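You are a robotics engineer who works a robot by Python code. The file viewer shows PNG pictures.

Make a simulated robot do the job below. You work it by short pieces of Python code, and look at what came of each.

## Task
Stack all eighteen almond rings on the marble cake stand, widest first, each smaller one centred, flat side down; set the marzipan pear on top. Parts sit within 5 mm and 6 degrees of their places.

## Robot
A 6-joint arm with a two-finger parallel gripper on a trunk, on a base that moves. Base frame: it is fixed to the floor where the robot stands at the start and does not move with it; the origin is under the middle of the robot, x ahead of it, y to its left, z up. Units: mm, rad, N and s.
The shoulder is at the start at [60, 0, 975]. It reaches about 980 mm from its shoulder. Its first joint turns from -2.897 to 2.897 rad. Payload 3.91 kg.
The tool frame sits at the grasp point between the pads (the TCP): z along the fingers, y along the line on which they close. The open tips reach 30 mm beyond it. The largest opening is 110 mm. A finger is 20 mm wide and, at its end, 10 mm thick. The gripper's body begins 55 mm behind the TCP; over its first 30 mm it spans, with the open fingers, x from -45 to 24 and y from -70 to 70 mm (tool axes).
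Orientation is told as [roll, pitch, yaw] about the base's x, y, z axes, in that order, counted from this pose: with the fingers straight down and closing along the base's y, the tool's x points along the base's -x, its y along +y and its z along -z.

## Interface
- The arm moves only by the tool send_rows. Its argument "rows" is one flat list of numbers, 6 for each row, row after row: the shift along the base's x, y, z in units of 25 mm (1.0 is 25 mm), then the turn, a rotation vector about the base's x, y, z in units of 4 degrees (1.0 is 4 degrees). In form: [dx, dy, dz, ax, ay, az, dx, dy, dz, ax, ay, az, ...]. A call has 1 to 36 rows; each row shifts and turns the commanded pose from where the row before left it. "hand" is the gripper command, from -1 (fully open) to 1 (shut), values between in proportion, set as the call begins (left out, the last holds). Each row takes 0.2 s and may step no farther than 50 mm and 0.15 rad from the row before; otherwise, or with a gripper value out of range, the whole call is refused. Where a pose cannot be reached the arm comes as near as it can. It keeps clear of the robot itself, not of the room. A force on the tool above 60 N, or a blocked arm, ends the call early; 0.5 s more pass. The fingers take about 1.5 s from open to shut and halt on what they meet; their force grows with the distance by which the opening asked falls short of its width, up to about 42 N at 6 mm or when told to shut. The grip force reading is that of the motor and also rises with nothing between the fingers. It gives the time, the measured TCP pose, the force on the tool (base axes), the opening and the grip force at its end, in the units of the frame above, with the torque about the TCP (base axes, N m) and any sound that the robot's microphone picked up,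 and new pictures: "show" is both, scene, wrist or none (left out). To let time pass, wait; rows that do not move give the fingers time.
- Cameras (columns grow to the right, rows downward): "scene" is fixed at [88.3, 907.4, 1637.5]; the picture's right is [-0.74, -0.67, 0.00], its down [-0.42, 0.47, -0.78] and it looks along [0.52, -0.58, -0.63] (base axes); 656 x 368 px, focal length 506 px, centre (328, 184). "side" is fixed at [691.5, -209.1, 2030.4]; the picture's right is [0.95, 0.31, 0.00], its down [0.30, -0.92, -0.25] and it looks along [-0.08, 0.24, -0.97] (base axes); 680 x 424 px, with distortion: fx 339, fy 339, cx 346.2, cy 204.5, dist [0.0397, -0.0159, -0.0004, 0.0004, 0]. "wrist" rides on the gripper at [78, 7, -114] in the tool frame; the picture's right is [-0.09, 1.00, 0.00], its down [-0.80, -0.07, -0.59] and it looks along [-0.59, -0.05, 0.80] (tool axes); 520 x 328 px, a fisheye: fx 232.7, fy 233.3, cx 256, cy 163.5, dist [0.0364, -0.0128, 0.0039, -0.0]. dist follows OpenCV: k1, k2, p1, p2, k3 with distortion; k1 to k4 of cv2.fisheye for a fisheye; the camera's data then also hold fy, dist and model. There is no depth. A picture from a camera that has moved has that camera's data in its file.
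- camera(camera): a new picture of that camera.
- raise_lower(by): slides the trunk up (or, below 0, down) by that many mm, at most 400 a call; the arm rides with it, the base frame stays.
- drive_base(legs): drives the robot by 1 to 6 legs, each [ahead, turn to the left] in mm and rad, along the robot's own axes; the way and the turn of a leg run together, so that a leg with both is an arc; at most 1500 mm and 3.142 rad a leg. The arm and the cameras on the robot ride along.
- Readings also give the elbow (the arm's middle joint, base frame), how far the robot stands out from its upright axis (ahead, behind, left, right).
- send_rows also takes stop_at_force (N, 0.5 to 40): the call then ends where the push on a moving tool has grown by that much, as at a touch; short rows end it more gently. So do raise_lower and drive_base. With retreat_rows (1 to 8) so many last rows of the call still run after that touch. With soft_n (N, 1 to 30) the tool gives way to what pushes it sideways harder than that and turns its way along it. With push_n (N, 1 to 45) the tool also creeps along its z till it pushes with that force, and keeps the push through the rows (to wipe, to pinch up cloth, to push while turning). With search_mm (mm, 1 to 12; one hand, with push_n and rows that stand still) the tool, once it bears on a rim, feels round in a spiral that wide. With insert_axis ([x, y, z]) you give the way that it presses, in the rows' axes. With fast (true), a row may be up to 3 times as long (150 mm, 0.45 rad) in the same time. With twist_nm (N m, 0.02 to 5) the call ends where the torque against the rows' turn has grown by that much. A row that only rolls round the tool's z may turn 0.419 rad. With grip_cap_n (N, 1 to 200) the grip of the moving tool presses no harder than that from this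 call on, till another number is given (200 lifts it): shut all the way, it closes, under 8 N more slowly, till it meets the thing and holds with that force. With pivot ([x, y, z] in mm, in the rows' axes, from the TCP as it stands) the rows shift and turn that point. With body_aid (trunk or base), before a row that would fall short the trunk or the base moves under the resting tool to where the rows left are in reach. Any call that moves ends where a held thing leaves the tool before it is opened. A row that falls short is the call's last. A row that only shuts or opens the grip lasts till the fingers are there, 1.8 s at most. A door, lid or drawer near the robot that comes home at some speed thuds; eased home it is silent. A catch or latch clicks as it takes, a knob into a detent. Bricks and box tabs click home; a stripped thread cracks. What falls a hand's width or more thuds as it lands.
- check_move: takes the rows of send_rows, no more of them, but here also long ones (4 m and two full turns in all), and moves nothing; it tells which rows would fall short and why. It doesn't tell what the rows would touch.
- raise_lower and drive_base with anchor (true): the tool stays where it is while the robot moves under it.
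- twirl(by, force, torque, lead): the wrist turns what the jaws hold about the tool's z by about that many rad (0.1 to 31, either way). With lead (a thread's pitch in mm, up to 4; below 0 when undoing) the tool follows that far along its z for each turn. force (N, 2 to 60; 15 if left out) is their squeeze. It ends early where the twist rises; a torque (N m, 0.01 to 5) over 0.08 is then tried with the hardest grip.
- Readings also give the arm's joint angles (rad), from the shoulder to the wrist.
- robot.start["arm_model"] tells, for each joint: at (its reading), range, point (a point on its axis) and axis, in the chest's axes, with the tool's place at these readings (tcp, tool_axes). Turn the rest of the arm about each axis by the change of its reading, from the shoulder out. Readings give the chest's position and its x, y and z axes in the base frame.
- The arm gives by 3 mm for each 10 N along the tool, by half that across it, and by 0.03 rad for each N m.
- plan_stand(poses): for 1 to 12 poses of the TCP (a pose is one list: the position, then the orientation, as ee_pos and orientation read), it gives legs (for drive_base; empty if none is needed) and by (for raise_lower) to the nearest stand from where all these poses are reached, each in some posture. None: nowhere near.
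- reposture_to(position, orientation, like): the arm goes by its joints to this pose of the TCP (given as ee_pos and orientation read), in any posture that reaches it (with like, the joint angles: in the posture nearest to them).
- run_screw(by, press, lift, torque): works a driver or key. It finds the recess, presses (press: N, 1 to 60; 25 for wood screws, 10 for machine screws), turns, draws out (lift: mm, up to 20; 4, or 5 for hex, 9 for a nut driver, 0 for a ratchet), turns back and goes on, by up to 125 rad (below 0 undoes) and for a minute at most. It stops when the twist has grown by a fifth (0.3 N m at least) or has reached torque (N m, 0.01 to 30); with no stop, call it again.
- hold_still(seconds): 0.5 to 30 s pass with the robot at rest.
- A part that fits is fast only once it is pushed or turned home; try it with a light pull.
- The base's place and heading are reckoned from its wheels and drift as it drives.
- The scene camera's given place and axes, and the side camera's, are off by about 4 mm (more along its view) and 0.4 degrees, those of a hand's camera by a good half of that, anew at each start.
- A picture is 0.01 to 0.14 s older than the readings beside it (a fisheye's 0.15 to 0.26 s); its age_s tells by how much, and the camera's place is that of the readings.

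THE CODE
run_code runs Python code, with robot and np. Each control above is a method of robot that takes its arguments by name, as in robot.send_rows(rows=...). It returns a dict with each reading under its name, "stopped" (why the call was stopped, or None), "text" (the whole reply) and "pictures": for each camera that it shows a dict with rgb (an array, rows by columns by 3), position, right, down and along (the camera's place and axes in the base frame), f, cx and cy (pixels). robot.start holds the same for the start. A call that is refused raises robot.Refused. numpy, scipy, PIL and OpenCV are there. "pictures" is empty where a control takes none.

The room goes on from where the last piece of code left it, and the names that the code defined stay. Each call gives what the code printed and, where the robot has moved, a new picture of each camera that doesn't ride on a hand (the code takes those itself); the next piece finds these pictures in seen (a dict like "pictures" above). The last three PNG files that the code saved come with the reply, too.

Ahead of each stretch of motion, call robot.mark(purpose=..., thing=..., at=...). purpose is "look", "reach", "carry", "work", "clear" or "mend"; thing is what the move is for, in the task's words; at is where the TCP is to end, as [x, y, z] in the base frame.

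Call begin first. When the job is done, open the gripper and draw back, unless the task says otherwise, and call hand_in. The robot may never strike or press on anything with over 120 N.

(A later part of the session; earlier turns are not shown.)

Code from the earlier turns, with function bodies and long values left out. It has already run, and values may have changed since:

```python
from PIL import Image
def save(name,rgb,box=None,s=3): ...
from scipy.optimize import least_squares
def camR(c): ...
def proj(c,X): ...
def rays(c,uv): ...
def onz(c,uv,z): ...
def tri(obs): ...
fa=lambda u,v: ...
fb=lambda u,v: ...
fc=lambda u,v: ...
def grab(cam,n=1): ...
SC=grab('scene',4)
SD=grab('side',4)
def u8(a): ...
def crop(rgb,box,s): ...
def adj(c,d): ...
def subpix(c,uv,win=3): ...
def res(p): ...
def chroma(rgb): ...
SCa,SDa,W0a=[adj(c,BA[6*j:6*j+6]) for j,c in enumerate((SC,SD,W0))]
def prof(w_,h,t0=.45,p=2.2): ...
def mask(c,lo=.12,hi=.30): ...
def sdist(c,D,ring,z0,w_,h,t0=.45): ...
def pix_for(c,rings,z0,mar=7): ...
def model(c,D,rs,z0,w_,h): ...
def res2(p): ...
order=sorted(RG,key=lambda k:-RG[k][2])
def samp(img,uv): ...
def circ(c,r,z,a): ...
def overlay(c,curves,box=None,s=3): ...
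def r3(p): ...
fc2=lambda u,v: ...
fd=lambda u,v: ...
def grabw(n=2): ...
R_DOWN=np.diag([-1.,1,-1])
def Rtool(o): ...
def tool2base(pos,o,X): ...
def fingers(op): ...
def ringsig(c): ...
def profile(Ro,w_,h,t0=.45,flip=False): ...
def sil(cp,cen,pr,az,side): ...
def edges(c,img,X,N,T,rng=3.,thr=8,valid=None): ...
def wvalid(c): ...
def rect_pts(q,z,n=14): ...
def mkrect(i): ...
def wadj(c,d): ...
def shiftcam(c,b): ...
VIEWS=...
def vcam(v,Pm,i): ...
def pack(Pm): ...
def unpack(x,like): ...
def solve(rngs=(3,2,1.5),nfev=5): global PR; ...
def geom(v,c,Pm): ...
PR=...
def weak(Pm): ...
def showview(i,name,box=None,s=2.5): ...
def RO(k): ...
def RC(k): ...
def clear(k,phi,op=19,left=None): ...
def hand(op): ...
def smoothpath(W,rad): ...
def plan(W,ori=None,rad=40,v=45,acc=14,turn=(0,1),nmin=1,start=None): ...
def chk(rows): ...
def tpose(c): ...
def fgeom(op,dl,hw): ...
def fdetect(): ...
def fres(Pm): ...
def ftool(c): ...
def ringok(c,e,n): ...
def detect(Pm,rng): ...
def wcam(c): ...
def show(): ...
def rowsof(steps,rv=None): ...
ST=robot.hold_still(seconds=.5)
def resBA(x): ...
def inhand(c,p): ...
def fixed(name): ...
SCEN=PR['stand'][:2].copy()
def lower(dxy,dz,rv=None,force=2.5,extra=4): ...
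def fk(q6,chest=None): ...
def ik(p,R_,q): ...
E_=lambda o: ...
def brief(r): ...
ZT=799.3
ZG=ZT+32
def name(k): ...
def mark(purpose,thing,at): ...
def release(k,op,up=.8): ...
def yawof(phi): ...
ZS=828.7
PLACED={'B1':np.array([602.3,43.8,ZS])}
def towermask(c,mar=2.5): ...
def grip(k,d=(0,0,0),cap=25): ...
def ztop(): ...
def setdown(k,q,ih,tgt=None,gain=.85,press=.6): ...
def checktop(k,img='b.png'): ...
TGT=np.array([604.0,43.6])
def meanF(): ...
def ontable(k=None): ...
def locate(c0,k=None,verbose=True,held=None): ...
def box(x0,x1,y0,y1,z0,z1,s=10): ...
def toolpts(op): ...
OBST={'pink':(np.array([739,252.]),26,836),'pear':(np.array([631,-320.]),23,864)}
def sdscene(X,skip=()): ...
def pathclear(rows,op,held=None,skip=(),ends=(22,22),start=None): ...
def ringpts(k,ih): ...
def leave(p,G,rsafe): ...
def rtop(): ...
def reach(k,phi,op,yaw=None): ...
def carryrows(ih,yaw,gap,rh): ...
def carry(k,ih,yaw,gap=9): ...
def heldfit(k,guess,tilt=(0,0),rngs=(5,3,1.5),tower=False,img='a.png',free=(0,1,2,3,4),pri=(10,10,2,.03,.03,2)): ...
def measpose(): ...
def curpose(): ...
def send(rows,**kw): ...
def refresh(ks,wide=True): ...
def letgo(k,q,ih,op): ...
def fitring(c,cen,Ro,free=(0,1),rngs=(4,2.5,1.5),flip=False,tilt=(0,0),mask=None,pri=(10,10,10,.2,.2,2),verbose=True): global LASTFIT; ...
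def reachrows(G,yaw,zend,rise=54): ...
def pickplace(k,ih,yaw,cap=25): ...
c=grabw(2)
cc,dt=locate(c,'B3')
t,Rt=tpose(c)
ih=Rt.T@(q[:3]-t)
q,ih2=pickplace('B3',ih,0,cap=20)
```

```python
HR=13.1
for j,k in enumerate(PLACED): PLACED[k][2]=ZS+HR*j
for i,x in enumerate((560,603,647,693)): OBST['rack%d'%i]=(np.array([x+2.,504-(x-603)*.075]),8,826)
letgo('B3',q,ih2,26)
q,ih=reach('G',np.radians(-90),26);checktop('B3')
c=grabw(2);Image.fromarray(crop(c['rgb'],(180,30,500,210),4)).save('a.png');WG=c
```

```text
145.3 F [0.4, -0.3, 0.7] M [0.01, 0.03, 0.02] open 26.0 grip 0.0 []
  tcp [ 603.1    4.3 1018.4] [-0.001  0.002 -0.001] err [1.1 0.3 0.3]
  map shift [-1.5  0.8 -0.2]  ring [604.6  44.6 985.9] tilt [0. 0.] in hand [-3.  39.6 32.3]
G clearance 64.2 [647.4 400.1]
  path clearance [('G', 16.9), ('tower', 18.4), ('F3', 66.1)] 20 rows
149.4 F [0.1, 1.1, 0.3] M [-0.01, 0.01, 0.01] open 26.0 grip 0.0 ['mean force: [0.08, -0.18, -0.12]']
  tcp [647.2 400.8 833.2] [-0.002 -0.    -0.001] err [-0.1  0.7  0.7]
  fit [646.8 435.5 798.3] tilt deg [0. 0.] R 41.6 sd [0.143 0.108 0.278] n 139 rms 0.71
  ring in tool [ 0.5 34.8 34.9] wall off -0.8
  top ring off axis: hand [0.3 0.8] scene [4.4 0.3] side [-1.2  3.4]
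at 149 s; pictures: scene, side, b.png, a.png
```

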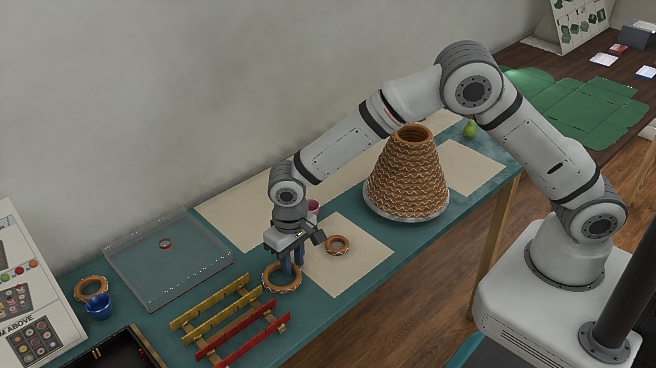

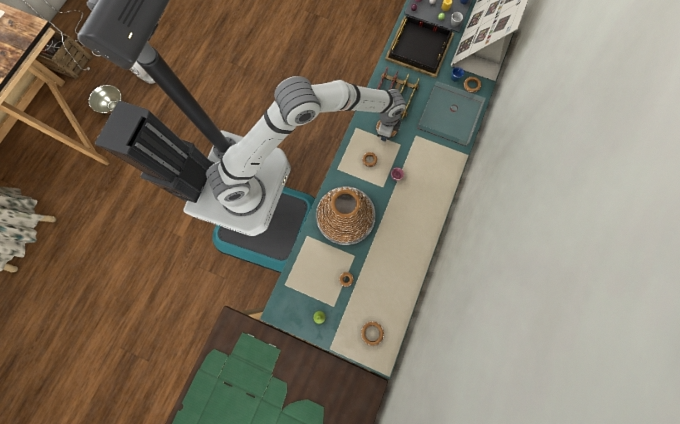

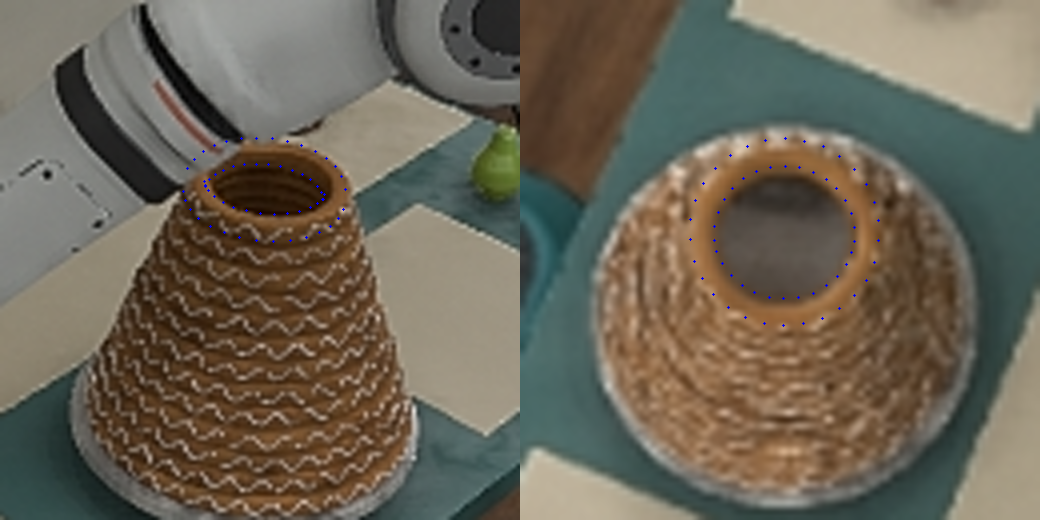

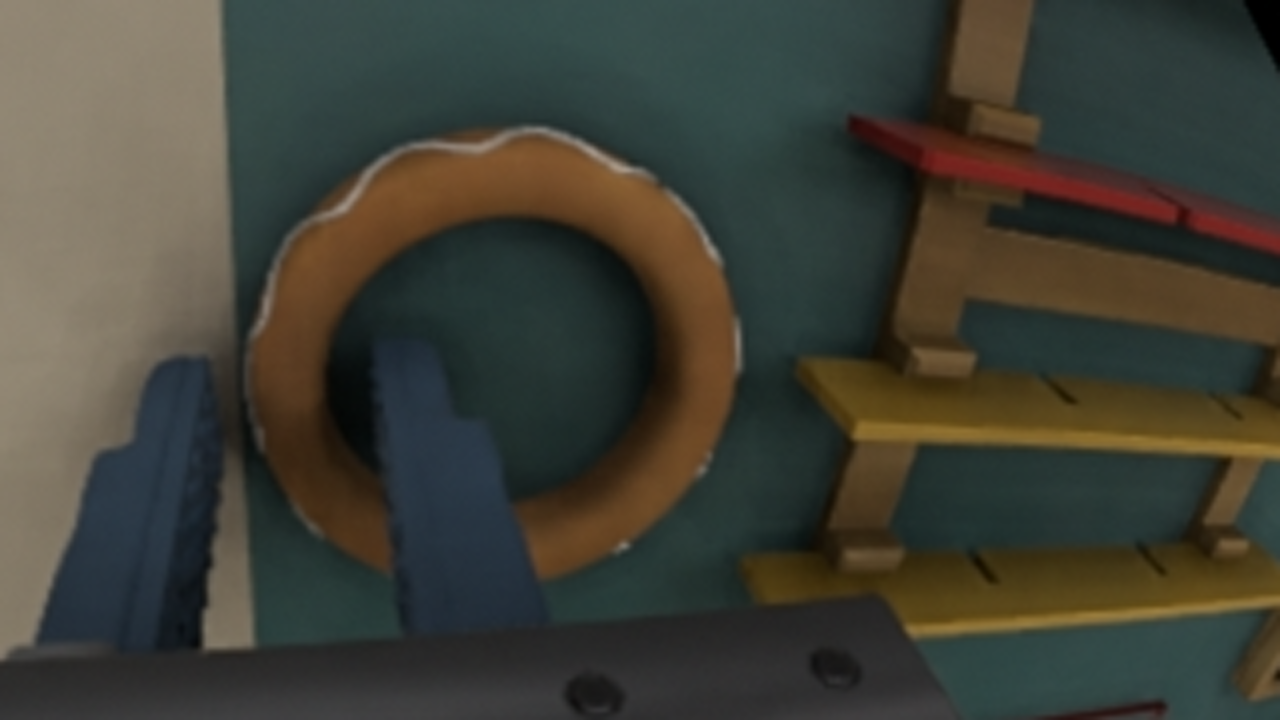

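```python
def holecheck(k,n=4):
    c=shiftcam(adj(grab('side',n),PR['sd']),PR['base']);p=PLACED[k];az=np.arange(60)*np.pi/30;red=c['rgb'][...,0].astype(np.float32);x=np.r_[p[:2],RO(k)]
    g=lambda x:sil(c['position'],[x[0],x[1],p[2]],profile(x[2],*PR['shape']),az,-1)
    for rng in(2,1.5):
        e,nn,ok=edges(c,red,*g(x),rng,6);x=least_squares(lambda x:((proj(c,g(x)[0][ok])-e[ok])*nn[ok]).sum(1),x,loss='soft_l1',f_scale=.3).x
    print('  hole check',k,'off axis',(x[:2]-SCEN).round(1),'dR',round(x[2]-RO(k),1),'n',ok.sum());return c,g(x)[0]
def outline(zlo=None,zhi=None):
    """the tower's left and right outline in the scene picture: sideways offset per band of rings"""
    c=shiftcam(adj(grab('scene',3),PR['sc']),PR['base']);rs=ringsig(c);v=SCEN-c['position'][:2];a0=np.arctan2(v[1],v[0]);o=[]
    for j,(k,p) in enumerate(PLACED.items()):
        d=[]
        for sg in(1,-1):
            az=a0+sg*np.radians(np.array([66,72,78,84]));X,N,T=sil(c['position'],[*SCEN,p[2]],profile(RO(k),*PR['shape']),az,1)
            e,nn,ok=edges(c,rs,X,N,T,2.5,8);ok&=ringok(c,e,nn);r=((e-proj(c,X))*nn).sum(1)[ok];d.append(np.median(r)*np.linalg.norm(X[0]-c['position'])/c['f'] if len(r) else np.nan)
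        o.append(round((d[0]-d[1])/2,1))
    print('  outline offset',o);return c
cd,X=holecheck('B3');cs=outline()
Image.fromarray(overlay(cd,[(X,(0,0,255))],(305,175,385,255),9)).save('b.png')
```

```text
hole check B3 off axis [-1.2  0.1] dR 0.3 n 60
  outline offset [np.float64(0.1), np.float64(-0.9), np.float64(0.2), np.float64(-0.7), np.float64(0.2), np.float64(1.3), np.float64(2.1), np.float64(0.8), np.float64(2.5), np.float64(1.8), np.float64(2.1), np.float64(1.1), np.float64(-1.6)]
at 149 s; pictures: b.png
```

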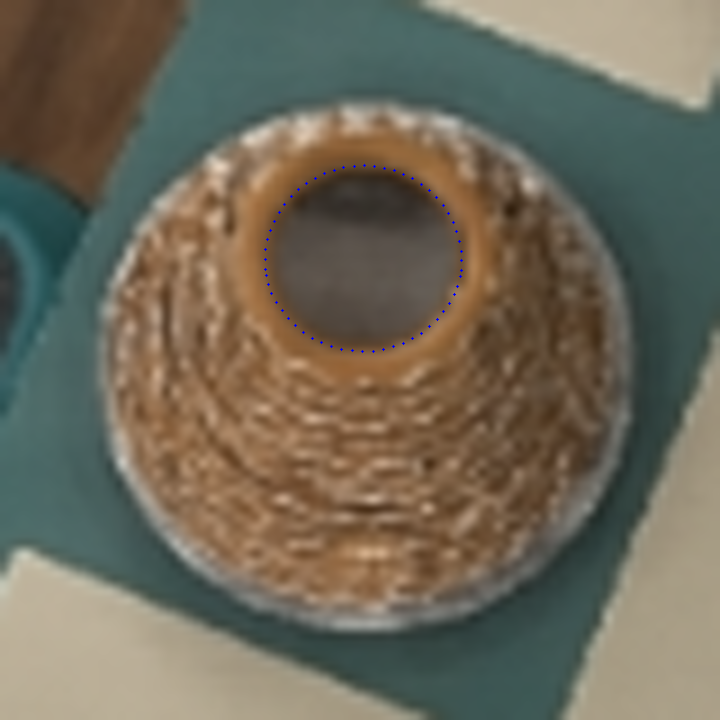

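```python
q,ih2=pickplace('G',ih,0,cap=20);print(LASTFIT)
```

```text
150.8 F [-0.3, 0.3, 0.4] M [-0.04, -0.01, 0.01] open 15.6 grip 20.3 ['mean force: [0.07, 0.01, 0.03]']
  tcp [647.1 399.1 831.4] [-0.    -0.003 -0.003] err [-0.3 -0.5  0.3]
  ring [648.5 434.4 798.6] tilt [0.4 0.8] in hand [-1.3 35.3 32.8]
  path clearance [('rack2', 16.2), ('tower', 18.7), ('rack3', 28.0)] 20 rows
154.9 F [-0.1, 0.5, -1.0] M [-0.04, 0.01, 0.01] open 15.5 grip 20.4 ['mean force: [-0.45, 0.08, -0.22]']
  tcp [ 602.2   10.  1039.1] [-0.002 -0.001 -0.002] err [-0.5  1.8 -1.7]
  map shift [-0.4  0.5  1. ]  ring [ 602.7   45.7 1008. ] tilt [-0.3  0.2] in hand [-0.7 35.3 32.1]
156.2 F [-0.3, -1.8, 2.0] M [0.01, 0.05, 0.0] open 15.5 grip 20.3 ['mean force: [-0.51, -0.13, 2.29]']
  tcp [ 605.9    6.1 1031.4] [-0.002 -0.002  0.   ] err [ 2.  -0.3  0.9]
  map shift [-1.6  1.6 -0.1]  ring [604.8  42.7 999.5] tilt [-0.3  0.5] in hand [-0.5 35.2 31.7]
  off axis [ 0.5 -1.1] off ring below [ 0.2 -1.9] z exp 999.0
(50, array([0.46, 0.17, 0.66]))
at 156 s; pictures: scene, side, a.png
```

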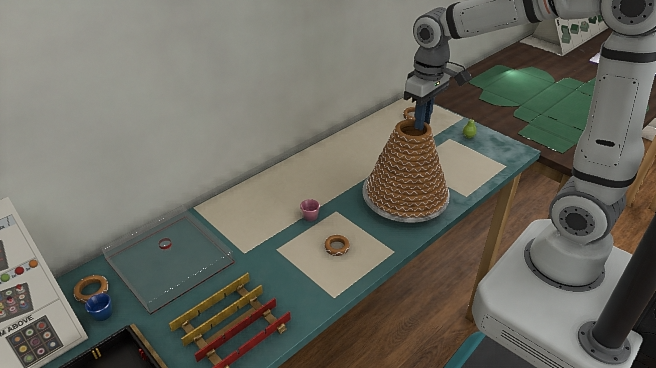

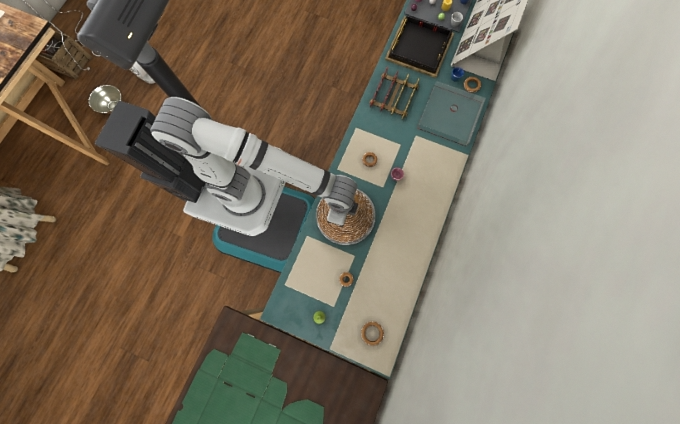

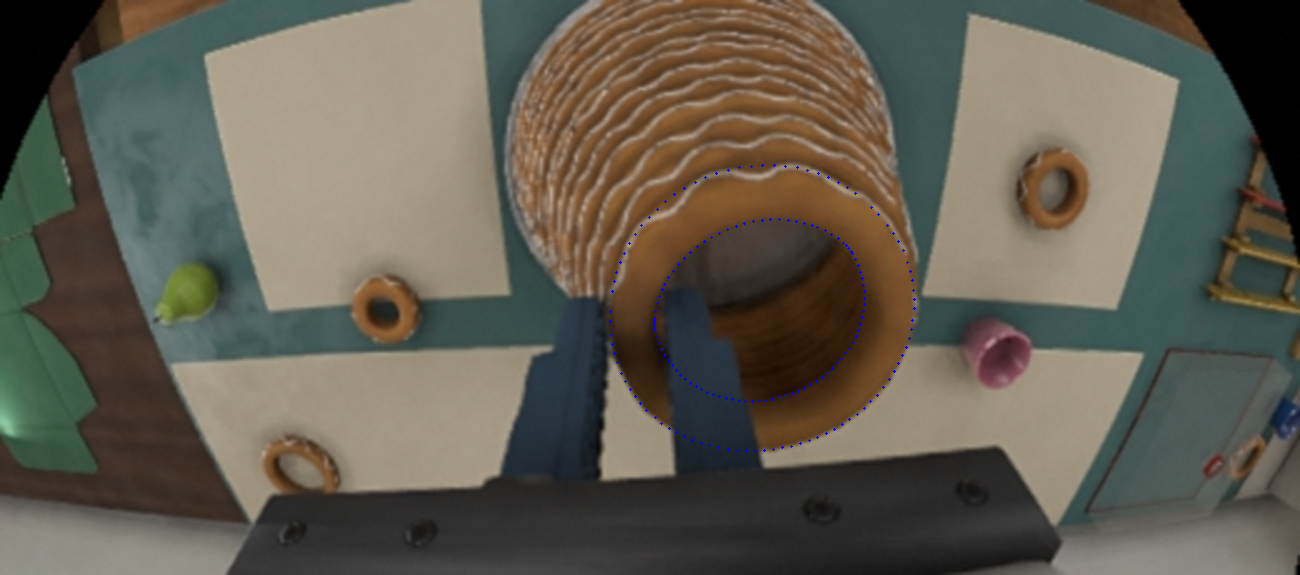

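```python
def reach_out(k,yaw=0,mar=7):
    G=RC(k);op=2*RO(k)+2*mar;rows=reachrows(G,yaw,ZG+1.2)
    ck=chk(rows);assert 'every row' in ck,ck;assert pathclear(rows,op)>4
    mark('reach',name(k),[*G,ZG]);send(rows,hand=hand(op))
    c=grabw(2);q,X=fitring(wcam(c),[*RC(k),ZT],RO(k),(0,1,2),rngs=(6,4,2.5,1.5));t,Rt=tpose(c);ih=Rt.T@(q[:3]-t);print('  ring in tool',ih.round(1))
    Image.fromarray(crop(c['rgb'],(130,40,390,200),5)).save('c.png');return q,ih
letgo('G',q,ih2,27)
q,ih=reach_out('A3');holecheck('G');
```

```text
156.8 F [-0.5, 0.2, -0.5] M [-0.03, -0.04, 0.0] open 26.4 grip 0.1 []
  tcp [ 606.     6.1 1031.2] [-0.002 -0.002  0.   ] err [ 2.1 -0.3  0.3]
  map shift [-1.7  1.7 -0.1]  ring [605.2  42.9 999. ] tilt [0. 0.] in hand [-0.8 35.2 32.1]
  path clearance [('tower', 14.7), ('A3', 18.5), ('wall', 55.0)] 19 rows
160.7 F [-0.7, 0.6, -0.1] M [-0.01, 0.0, -0.01] open 88.0 grip 0.1 ['mean force: [-0.06, 0.08, -0.06]']
  tcp [ 819.9 -311.2  831.5] [-0.003 -0.003 -0.001] err [ 0.7  0.9 -1. ]
  fit [ 819.  -312.9  801.4] tilt deg [0. 0.] R 37.0 sd [0.142 0.073 0.23 ] n 171 rms 0.31
  ring in tool [ 1.  -1.7 30.1]
  hole check G off axis [-0.6 -0.9] dR 0.1 n 60
at 161 s; pictures: scene, side, c.png
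```

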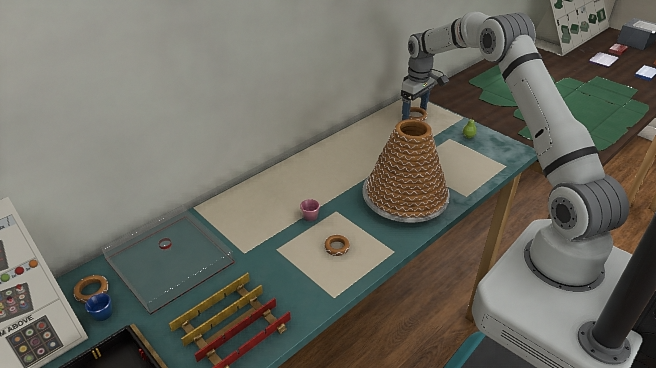

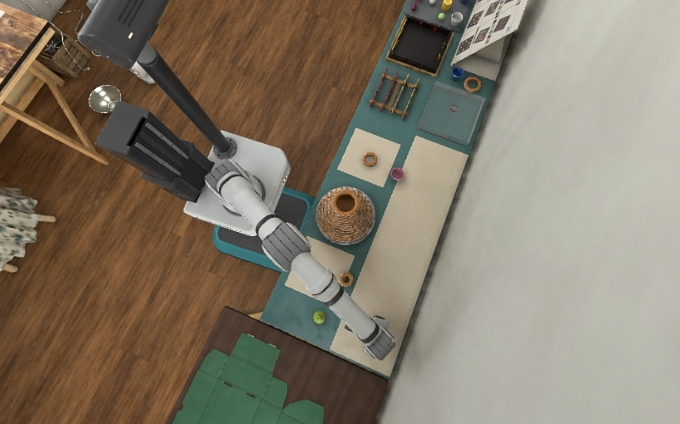

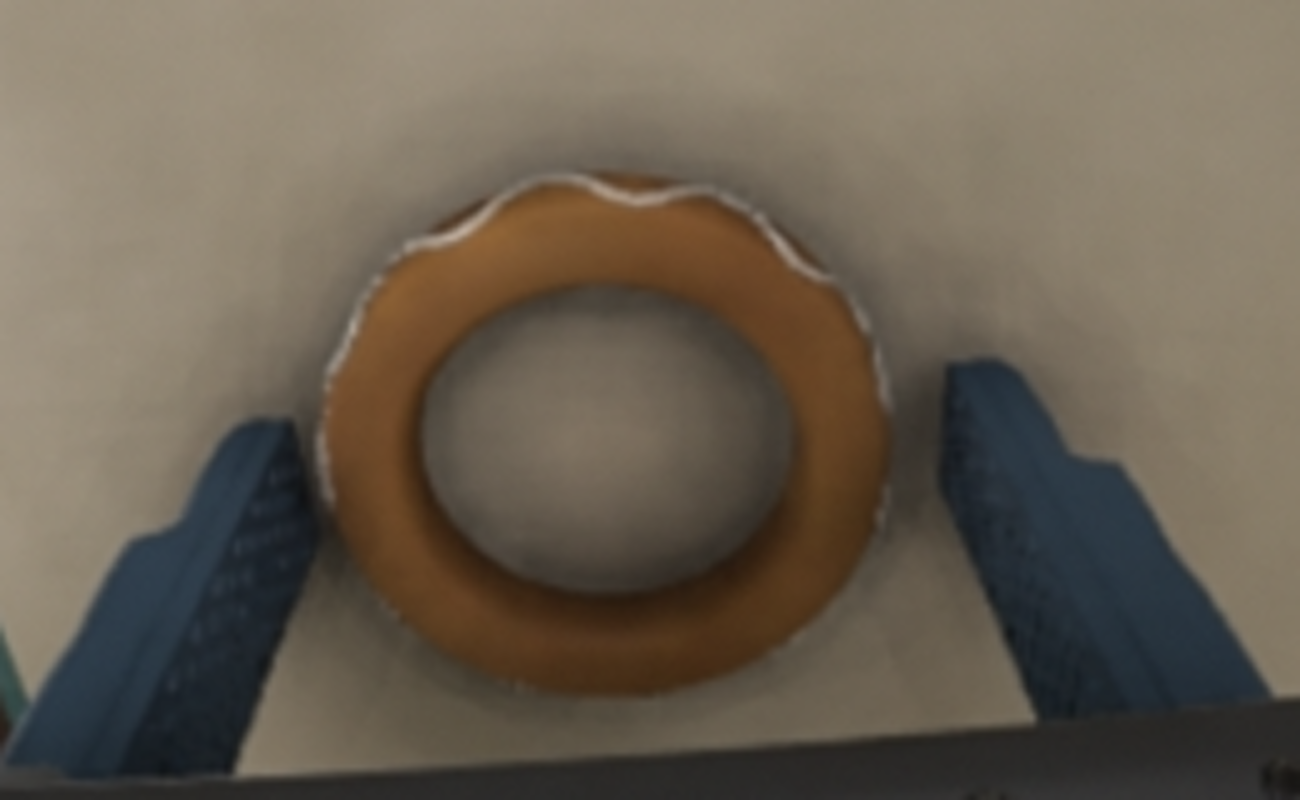

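```python
ROV={}
def RO(k): return ROV.get(k,PR['dia'][0]-order.index(k)*PR['dia'][1])
def pickplace_out(k,ih,yaw,cap=12,zt=ZT):
    p,R_=curpose();Rt=R_.as_matrix()@R_DOWN;d=Rt@[0,ih[1]*.7,0];d[2]=zt+32.2-p[2]
    grip(k,d,cap);assert abs(ST['opening']-2*RO(k))<5
    c=grabw(2);t,Rt=tpose(c);h=curpose()[0][2]-zt;g=t+Rt@[ih[0],0,h];q,X=fitring(wcam(c),g,RO(k),(0,1,5));ROV[k]=q[5];ih=Rt.T@(q[:3]-t);print('  in hand',ih.round(1))
    carry(k,ih,yaw)
    q,ih2=heldfit(k,ih,tower=True,pri=(2,1,.7,.03,.03,2),rngs=(3,1.5))
    assert np.linalg.norm(q[:2]-TGT)<7 and abs(q[2]-ztop()-9)<5 and np.abs(q[3:5]).max()<.07
    return q,ih2
def setdown(k,q,ih,tgt=None,gain=.8,press=.9):
    tgt=TGT if tgt is None else np.asarray(tgt);d=(tgt-q[:2])*gain;dz=q[2]-ztop()+press
    f=np.array([.35,.3,.2,.15]);st=np.c_[np.outer([.55,.45,0,0],d),-dz*f]
    send(rowsof(np.vstack([st,[[0,0,0]]*2])))
    q,ih=heldfit(k,ih,tower=True,rngs=(3,1.5),pri=(2,1,.7,.03,.03,2));print('  off axis',(q[:2]-SCEN).round(1),'off ring below',(q[:2]-list(PLACED.values())[-1][:2]).round(1),'z exp',round(ztop(),1));return q,ih
q,ih2=pickplace_out('A3',ih,0);print(LASTFIT)
q,ih2=setdown('A3',q,ih2)
```

```text
161.9 F [-0.2, 0.6, 0.9] M [-0.03, 0.04, 0.01] open 76.3 grip 10.8 ['mean force: [0.12, 0.1, 0.59]']
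  tcp [ 818.9 -312.9  830.2] [-0.001 -0.001 -0.001] err [-0.3  0.3 -1.3]
  fit [ 819.4 -313.1  798.1] tilt deg [0. 0.] R 37.5 sd [0.079 0.077 0.056] n 160 rms 0.32
  in hand [-0.4 -0.2 32.1]
  path clearance [('tower', 18.6), ('wall', 54.8), ('pear', 103.4)] 21 rows
166.2 F [-0.6, 0.2, 0.6] M [-0.06, 0.02, -0.02] open 75.9 grip 10.9 ['mean force: [-0.18, 0.02, -0.09]']
  tcp [ 602.2   44.4 1052.8] [ 0.001  0.    -0.002] err [-1.4  0.6 -0.4]
  map shift [ 0.   1.  -0.1]  ring [ 602.2   45.6 1021.1] tilt [-0.8 -0.4] in hand [ 0.   0.1 31.6]
(43, array([0.59, 0.24, 0.57]))
167.5 F [0.5, -1.2, 0.0] M [0.0, -0.01, 0.01] open 75.9 grip 10.5 ['mean force: [-0.19, 0.28, -0.81]']
  tcp [ 605.3   42.7 1041.9] [-0.    -0.001 -0.   ] err [ 0.3  0.5 -1.4]
  map shift [-0.9  0.7  1.3]  ring [ 604.6   43.4 1011.7] tilt [0.  0.3] in hand [-0.1 -0.1 31.5]
  off axis [ 0.3 -0.5] off ring below [-0.7  0.4] z exp 1012.1
at 168 s; pictures: scene, side, a.png
```

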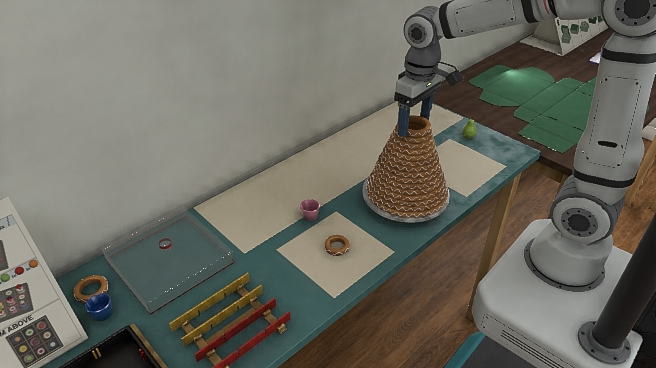

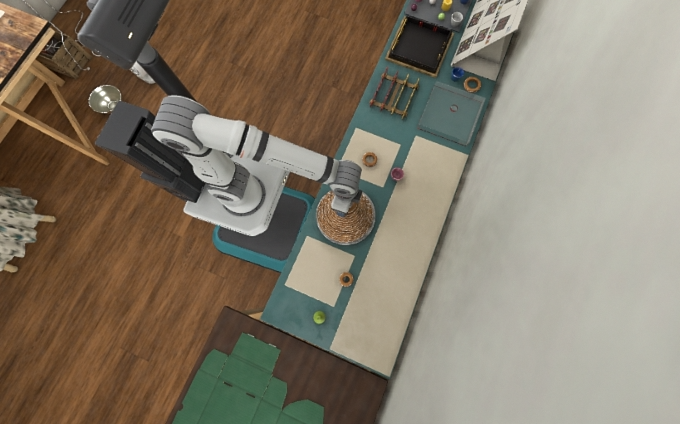

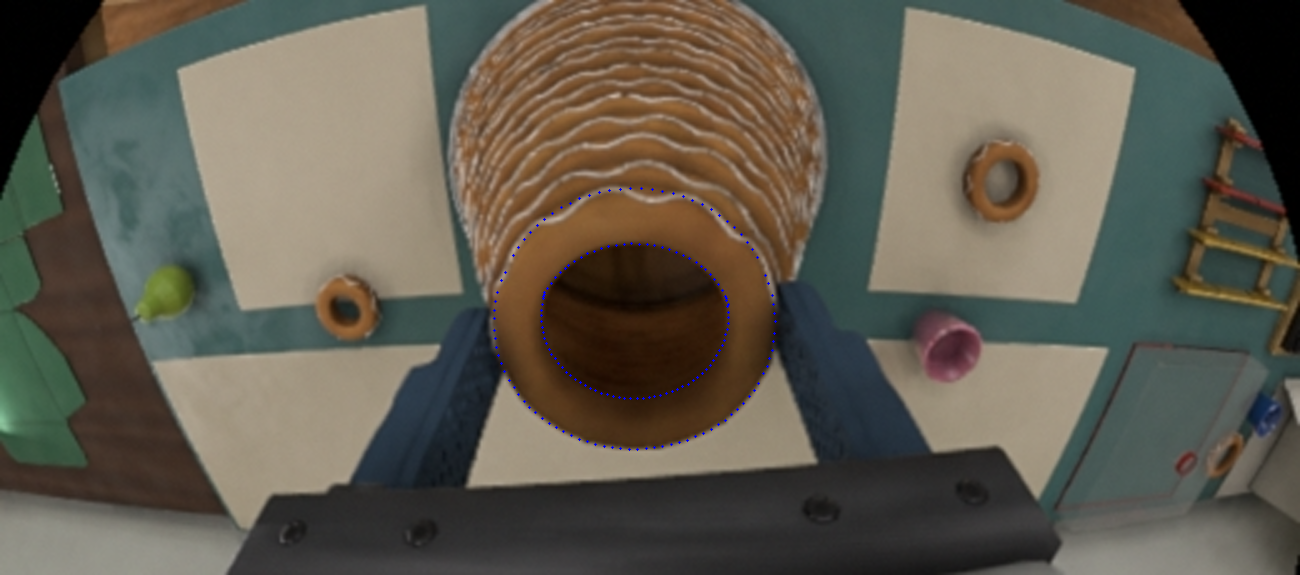

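```python
letgo('A3',q,ih2,88)
cs=shiftcam(adj(grab('scene',6),PR['sc']),PR['base']);cd=shiftcam(adj(grab('side',6),PR['sd']),PR['base'])
Image.fromarray(crop(cs['rgb'],(0,190,250,368),6)).save('a.png')
Image.fromarray(crop(cd['rgb'],(380,0,540,160),8)).save('b.png')
# ring 16 against ring 14 (same scale, start picture) with both hypotheses drawn
ims=[]
for fl in(False,True):
    p,X=fitring(cs,[*RC('H'),ZT-.4],RO('H'),(0,1),rngs=(2,1.5),flip=fl);ims.append(overlay(cs,[(X,(0,0,255))],(68,268,114,308),14))
Image.fromarray(np.hstack(ims)).save('c.png')
```

```text
168.3 F [0.6, 0.1, -0.5] M [0.0, 0.0, 0.0] open 88.0 grip 0.0 []
  tcp [ 604.5   42.6 1042.3] [-0.001 -0.    -0.001] err [-0.5  0.3 -0.3]
  map shift [-0.7  0.3 -0.3]  ring [ 605.    43.5 1010.1] tilt [0. 0.] in hand [-1.2  0.7 31.9]
  fit [920.4 725.6 798.9] tilt deg [0. 0.] R 32.6 sd [0.394 0.307] n 148 rms 1.06
  fit [916.7 726.5 798.9] tilt deg [0. 0.] R 32.6 sd [0.392 0.304] n 147 rms 0.95
at 168 s; pictures: scene, side, a.png, b.png, c.png
```

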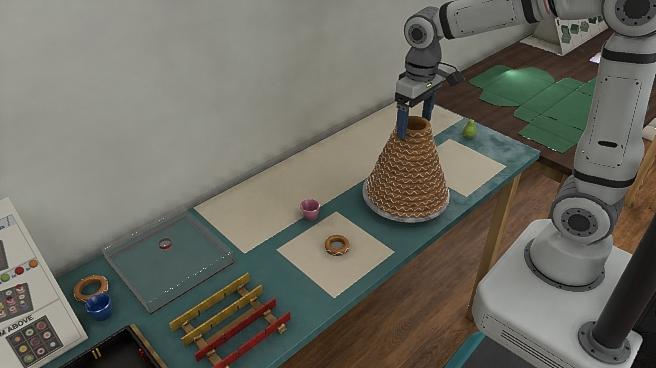

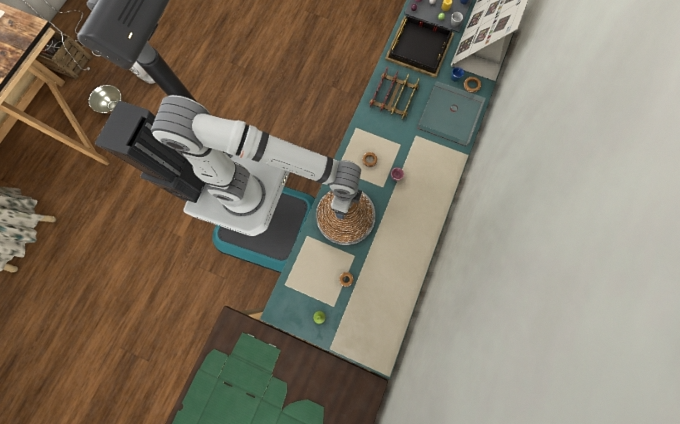

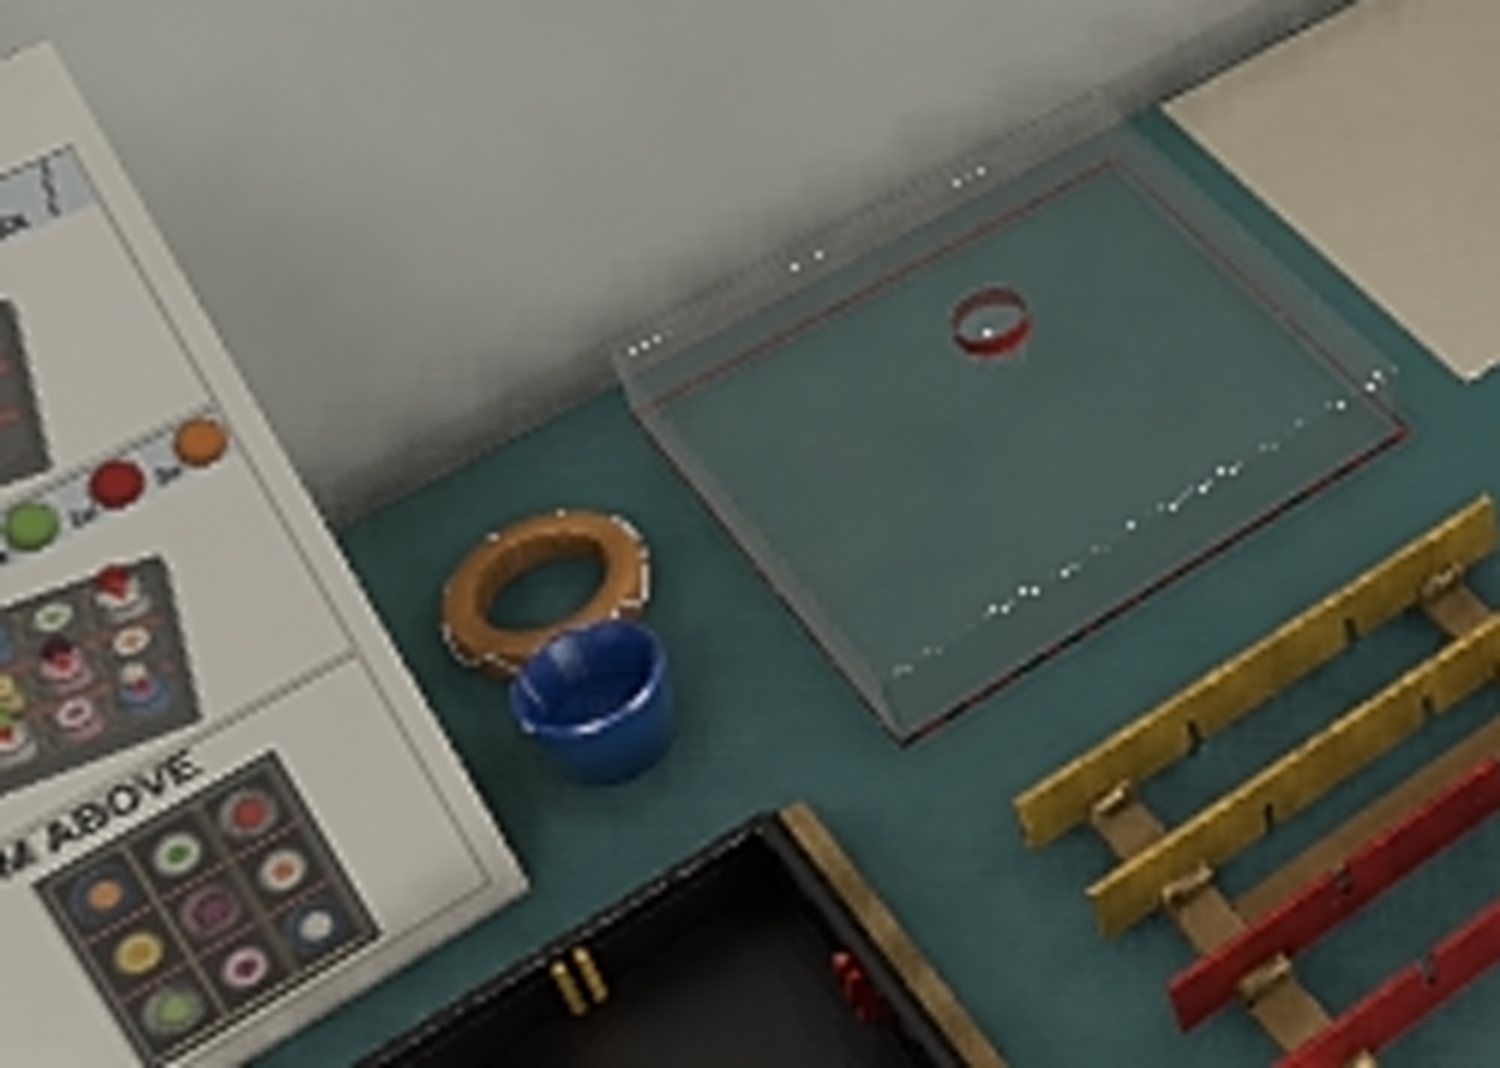

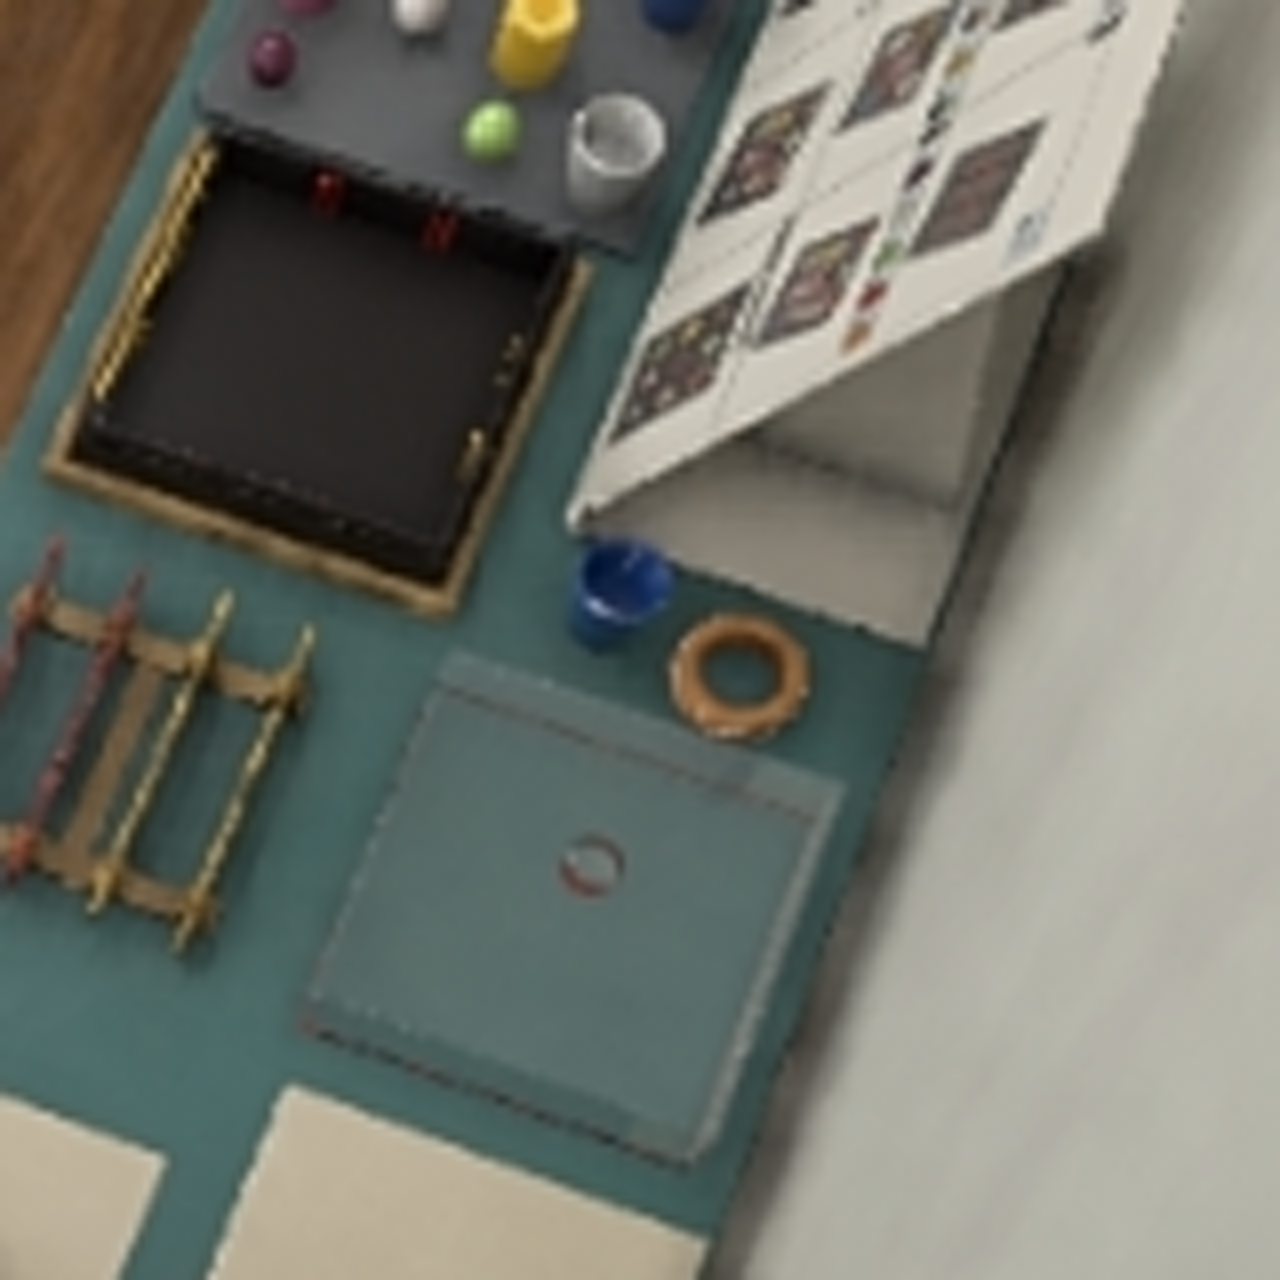

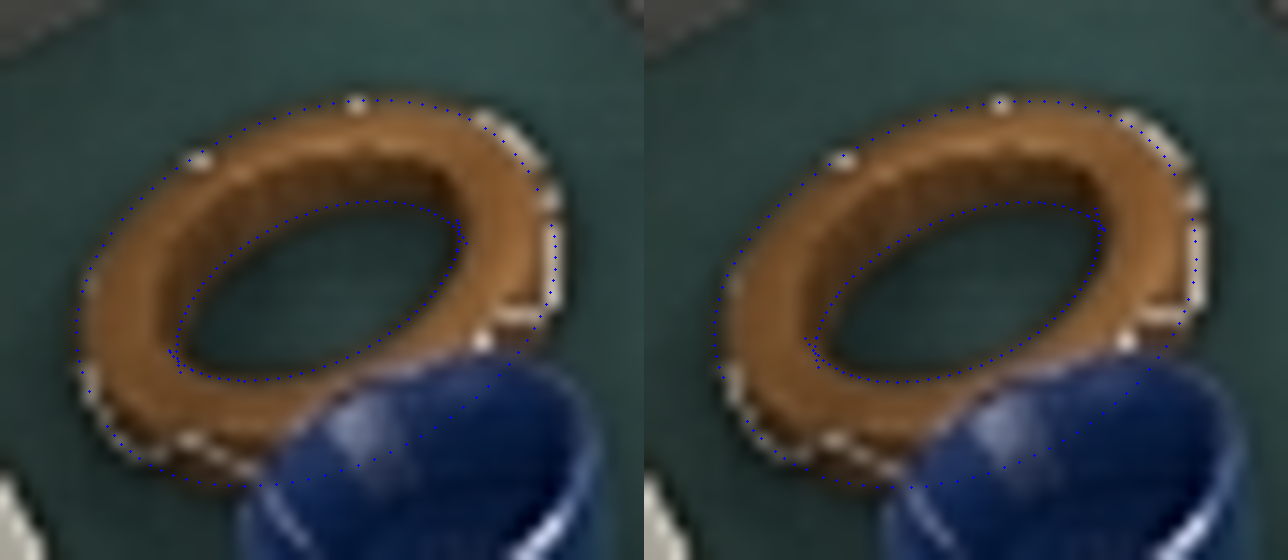

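```python
ga=lambda u,v:np.array([(u+.5)/6-.5,190+(v+.5)/6-.5]);gb=lambda u,v:np.array([380+(u+.5)/8-.5,(v+.5)/8-.5])
for nm,a,b in(('card foot',(527,885),(570,522)),('card top',(50,42),(1100,236)),('lid foot nl',(905,745),(432,690)),('lid top nl',(880,680),(452,650)),('lid foot fl',(638,413),(815,825)),('lid top fl',(610,345),(845,785)),('lid foot nr',(1410,432),(298,1028)),('lid foot fr',(1110,160),(688,1168)),('lid top fr',(1098,92),(712,1145)),('knob',(990,320),(592,865)),('cup rim',(588,676),(627,578)),('box corner',(765,815),(447,545))):
    X,e=tri([(cs,ga(*a)),(cd,gb(*b))]);print(nm,X.round(1),np.abs(e).max())
print('cup rim pts',[round(float(np.linalg.norm(onz(cs,ga(*p),832)[0,:2]-onz(cs,ga(588,676),832)[0,:2])),1) for p in((510,700),(666,655),(600,620),(570,735))])
print('card base',onz(cd,[gb(580,530),gb(925,648),gb(955,510),gb(740,440)],ZT).round(0))
print('table far edge',onz(cd,[gb(925,660),gb(710,1240)],ZT).round(0),onz(cs,[ga(345,530),ga(615,385)],ZT).round(0))
for c in(cs,cd): fitring(c,[*RC('H'),ZT-.4],RO('H'),(0,1),rngs=(2,1.5),flip=True)
print(ST['text'])
```

```text
card foot [815.1 787.7 801.6] 0.3
card top [ 963.6  775.5 1061.5] 0.1
lid foot nl [774.3 675.3 798.1] 0.4
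lid top nl [775.4 675.6 831.9] 0.3
lid foot fl [975.8 659.2 800.4] 0.4
lid top fl [976.3 659.4 836.3] 0.4
lid foot nr [759.6 472.1 797.7] 0.2
lid foot fr [960.6 459.3 800.7] 0.7
lid top fr [961.6 456.4 834.5] 0.9
knob [867.3 567.1 854.2] 0.2
cup rim [847.  739.6 833.7] 0.1
box corner [756.4 729.7 833.6] 0.5
cup rim pts [24.0, 24.2, 23.4, 23.6]
card base [[ 822.  787.  799.]
 [1005.  774.  799.]
 [1002.  857.  799.]
 [ 887.  864.  799.]]
table far edge [[1007.  767.  799.]
 [ 978.  425.  799.]] [[1004.  758.  799.]
 [ 998.  658.  799.]]
  fit [916.7 726.5 798.9] tilt deg [0. 0.] R 32.6 sd [0.392 0.304] n 147 rms 0.95
  fit [921.7 723.3 798.9] tilt deg [0. 0.] R 32.6 sd [0.476 0.56 ] n 151 rms 0.53
time: 168.3
ee_pos: [603.4, 42.5, 1041.7]
orientation: [0.0, 0.002, -0.001]
contact_force: [0.6, 0.1, -0.5]
moment: [0.0, 0.0, 0.0]
opening: 88.0
grip_force: 0.0
joint angles: [-0.112, 0.009, 0.0, 2.014, 0.0, 1.121, 0.112]
elbow: [255.8, 3.2, 1375.4]
joints allow a turn about the tool's z of: [2.793, -2.967]
trunk travel left (down, up): [-400.0, 210.0]
robot x, y, heading: [152.5, 0.9, -0.004]
stands out: [494.0, 260.0, 263.0, 263.0]
chest position: [156.1, -0.7, 974.6]
chest axes: [[1.0, -0.0007, -0.0001], [0.0007, 1.0, 0.0], [0.0001, 0.0, 1.0]]
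at 168 s; pictures: none, as the robot has not moved
```

```python
for fl in(False,True):
    a=fitring(cs,[*RC('H'),ZT-.4],RO('H'),(0,1),rngs=(2,1.5),flip=fl)[0];b=fitring(cd,[*RC('H'),ZT-.4],RO('H'),(0,1),rngs=(2,1.5),flip=fl)[0]
    print('flip',fl,'gap',(a-b)[:2].round(1),tri([(cs,proj(cs,a[:3])[0]),(cd,proj(cd,b[:3])[0])]))
S0=shiftcam(adj(SC,PR['sc']),PR['base']);D0=shiftcam(adj(SD,PR['sd']),PR['base'])
for fl in(False,True):
    a=fitring(S0,[*RC('G'),ZT-.4],RO('G'),(0,1),rngs=(2,1.5),flip=fl,verbose=False)[0];b=fitring(D0,[*RC('G'),ZT-.4],RO('G'),(0,1),rngs=(2,1.5),flip=fl,verbose=False)[0]
    print('ring 14 as control, flip',fl,'gap',(a-b)[:2].round(1))
c=grabw(4);u=proj(wcam(c),[*RC('H'),806])[0].astype(int);print(u)
g=proj(D0,[*RC('G'),806])[0].astype(int);h=proj(D0,[*RC('H'),806])[0].astype(int)
Image.fromarray(np.hstack([crop(D0['rgb'],(g[0]-16,g[1]-16,g[0]+16,g[1]+16),16),crop(D0['rgb'],(h[0]-16,h[1]-16,h[0]+16,h[1]+16),16),crop(c['rgb'],(u[0]-16,u[1]-16,u[0]+16,u[1]+16),16)])).save('a.png')
```

```text
fit [920.4 725.6 798.9] tilt deg [0. 0.] R 32.6 sd [0.394 0.307] n 148 rms 1.06
  fit [922.5 726.5 798.9] tilt deg [0. 0.] R 32.6 sd [0.475 0.556] n 148 rms 0.5
flip False gap [-2.  -0.9] (array([921.88145558, 725.87704746, 798.53613154]), [array([-0.4, -0.2]), array([-0.2,  0.1])])
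  fit [916.7 726.5 798.9] tilt deg [0. 0.] R 32.6 sd [0.392 0.304] n 147 rms 0.95
  fit [921.7 723.3 798.9] tilt deg [0. 0.] R 32.6 sd [0.476 0.56 ] n 151 rms 0.53
flip True gap [-5.   3.2] (array([921.97952373, 725.95254507, 794.46374465]), [array([-0.4, -0.1]), array([-0.2,  0.1])])
ring 14 as control, flip False gap [-0.9 -1.8]
ring 14 as control, flip True gap [-4.   3.3]
[489 181]
at 168 s; pictures: a.png
```

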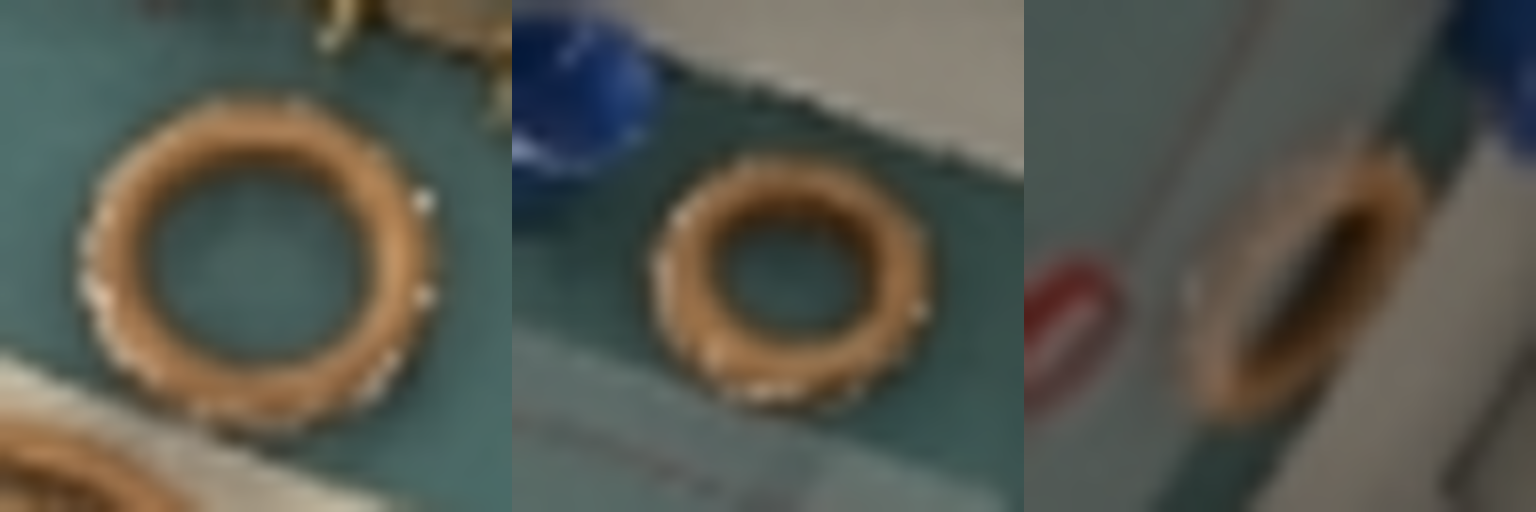

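```python
PR['rings'][30:32]=[921.7,726.]
ex=np.array([np.cos(-.079),np.sin(-.079),0]);ey=np.array([-ex[1],ex[0],0])
def sdbox(X,o,lo,hi):
    L=np.c_[(X-o)@ex,(X-o)@ey,X[:,2]];d=np.maximum(np.array(lo)-L,L-np.array(hi));return np.linalg.norm(np.maximum(d,0),axis=1)+np.minimum(d.max(1),0)
OBST['blue']=(np.array([847,739.6]),24.5,835);OBST['knob']=(np.array([867.3,567]),14,862)
_sd=sdscene
def sdscene(X,skip=()):
    d=_sd(X,skip)
    d['lid']=sdbox(X,np.array([775,675.5,0]),[0,-204,790],[203,0,837]).min()
    d['box']=sdbox(X,np.array([756,730,0]),[-200,-12,790],[12,200,836]).min()
    L=X-[815,787.5,801];u=L@ex;v=L@ey;a=np.maximum(np.maximum((-u*260+L[:,2]*149.5)/300,L[:,2]-262),0);d['card']=np.hypot(np.maximum(-v,0),a).min()
    return d
def poseclear(p,R_,op,skip=('H',)):
    T=toolpts(op)@(R_.as_matrix()@R_DOWN).T;best={}
    for h in(0,15,30,60,100):
        for m,v in sdscene(p+[0,0,h]+T,skip).items(): best[m]=min(best.get(m,999),v)
    return [(m,round(float(v),1)) for m,v in sorted(best.items(),key=lambda a:a[1])[:3]]
for a in range(-165,-55,15):
    ph=np.radians(a);G=RC('H')+26.5*np.array([np.cos(ph),np.sin(ph)])
    for fl in(0,np.pi): 
        yw=yawof(ph)+fl;print('wall',a,'yaw',round(np.degrees(yw)),G.round(0),poseclear(np.r_[G,831],E_([0,0,yw]),23))
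for a in(-60,-45,-30,-15,45,60,120,135): print('out yaw',a,poseclear(np.r_[RC('H'),831],E_([0,0,np.radians(a)]),76))
print('floor things',onz(cd,[[140,62],[160,75],[105,98],[105,162]],0).round(0))
Image.fromarray(crop(cd['rgb'],(60,20,340,290),4)).save('a.png')
```

```text
wall -165 yaw -75 [896. 719.] [('card', 0.0), ('blue', 0.4), ('lid', 33.1)]
wall -165 yaw 105 [896. 719.] [('card', 0.0), ('blue', 0.4), ('lid', 33.1)]
wall -150 yaw -60 [899. 713.] [('card', 0.0), ('blue', 14.6), ('lid', 20.8)]
wall -150 yaw 120 [899. 713.] [('card', 0.0), ('blue', 14.6), ('lid', 20.8)]
wall -135 yaw -45 [903. 707.] [('card', 0.0), ('lid', 11.3), ('blue', 27.9)]
wall -135 yaw 135 [903. 707.] [('card', 0.0), ('lid', 11.3), ('wall', 18.5)]
wall -120 yaw -30 [908. 703.] [('card', 0.0), ('lid', 5.3), ('wall', 32.4)]
wall -120 yaw 150 [908. 703.] [('card', 0.0), ('wall', 1.5), ('lid', 5.3)]
wall -105 yaw -15 [915. 700.] [('card', 0.0), ('lid', 3.1), ('wall', 38.3)]
wall -105 yaw 165 [915. 700.] [('wall', -8.9), ('card', 0.0), ('lid', 3.1)]
wall -90 yaw 0 [922. 700.] [('card', 0.6), ('lid', 3.3), ('wall', 36.4)]
wall -90 yaw 180 [922. 700.] [('wall', -16.5), ('card', 1.0), ('lid', 3.3)]
wall -75 yaw 15 [929. 700.] [('card', 0.0), ('lid', 3.9), ('wall', 16.9)]
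wall -75 yaw 195 [929. 700.] [('wall', -26.2), ('card', 0.0), ('lid', 3.9)]
wall -60 yaw 30 [935. 703.] [('wall', -0.7), ('card', 0.0), ('lid', 8.5)]
wall -60 yaw 210 [935. 703.] [('wall', -27.3), ('card', 0.0), ('lid', 8.5)]
out yaw -60 [('card', 0.0), ('wall', 8.1), ('blue', 14.6)]
out yaw -45 [('card', 0.0), ('lid', 11.3), ('wall', 11.6)]
out yaw -30 [('card', 0.0), ('lid', 5.3), ('wall', 21.1)]
out yaw -15 [('card', 0.0), ('lid', 3.1), ('wall', 33.5)]
out yaw 45 [('card', 0.0), ('wall', 8.7), ('blue', 9.0)]
out yaw 60 [('blue', -3.9), ('card', 0.0), ('wall', 9.1)]
out yaw 120 [('card', 0.0), ('wall', 11.0), ('blue', 14.6)]
out yaw 135 [('card', 0.0), ('wall', 1.4), ('lid', 11.3)]
floor things [[-1114.   785.     0.]
 [ -944.   738.    -0.]
 [-1206.   465.     0.]
 [ -993.    63.     0.]]
at 168 s; pictures: a.png
```

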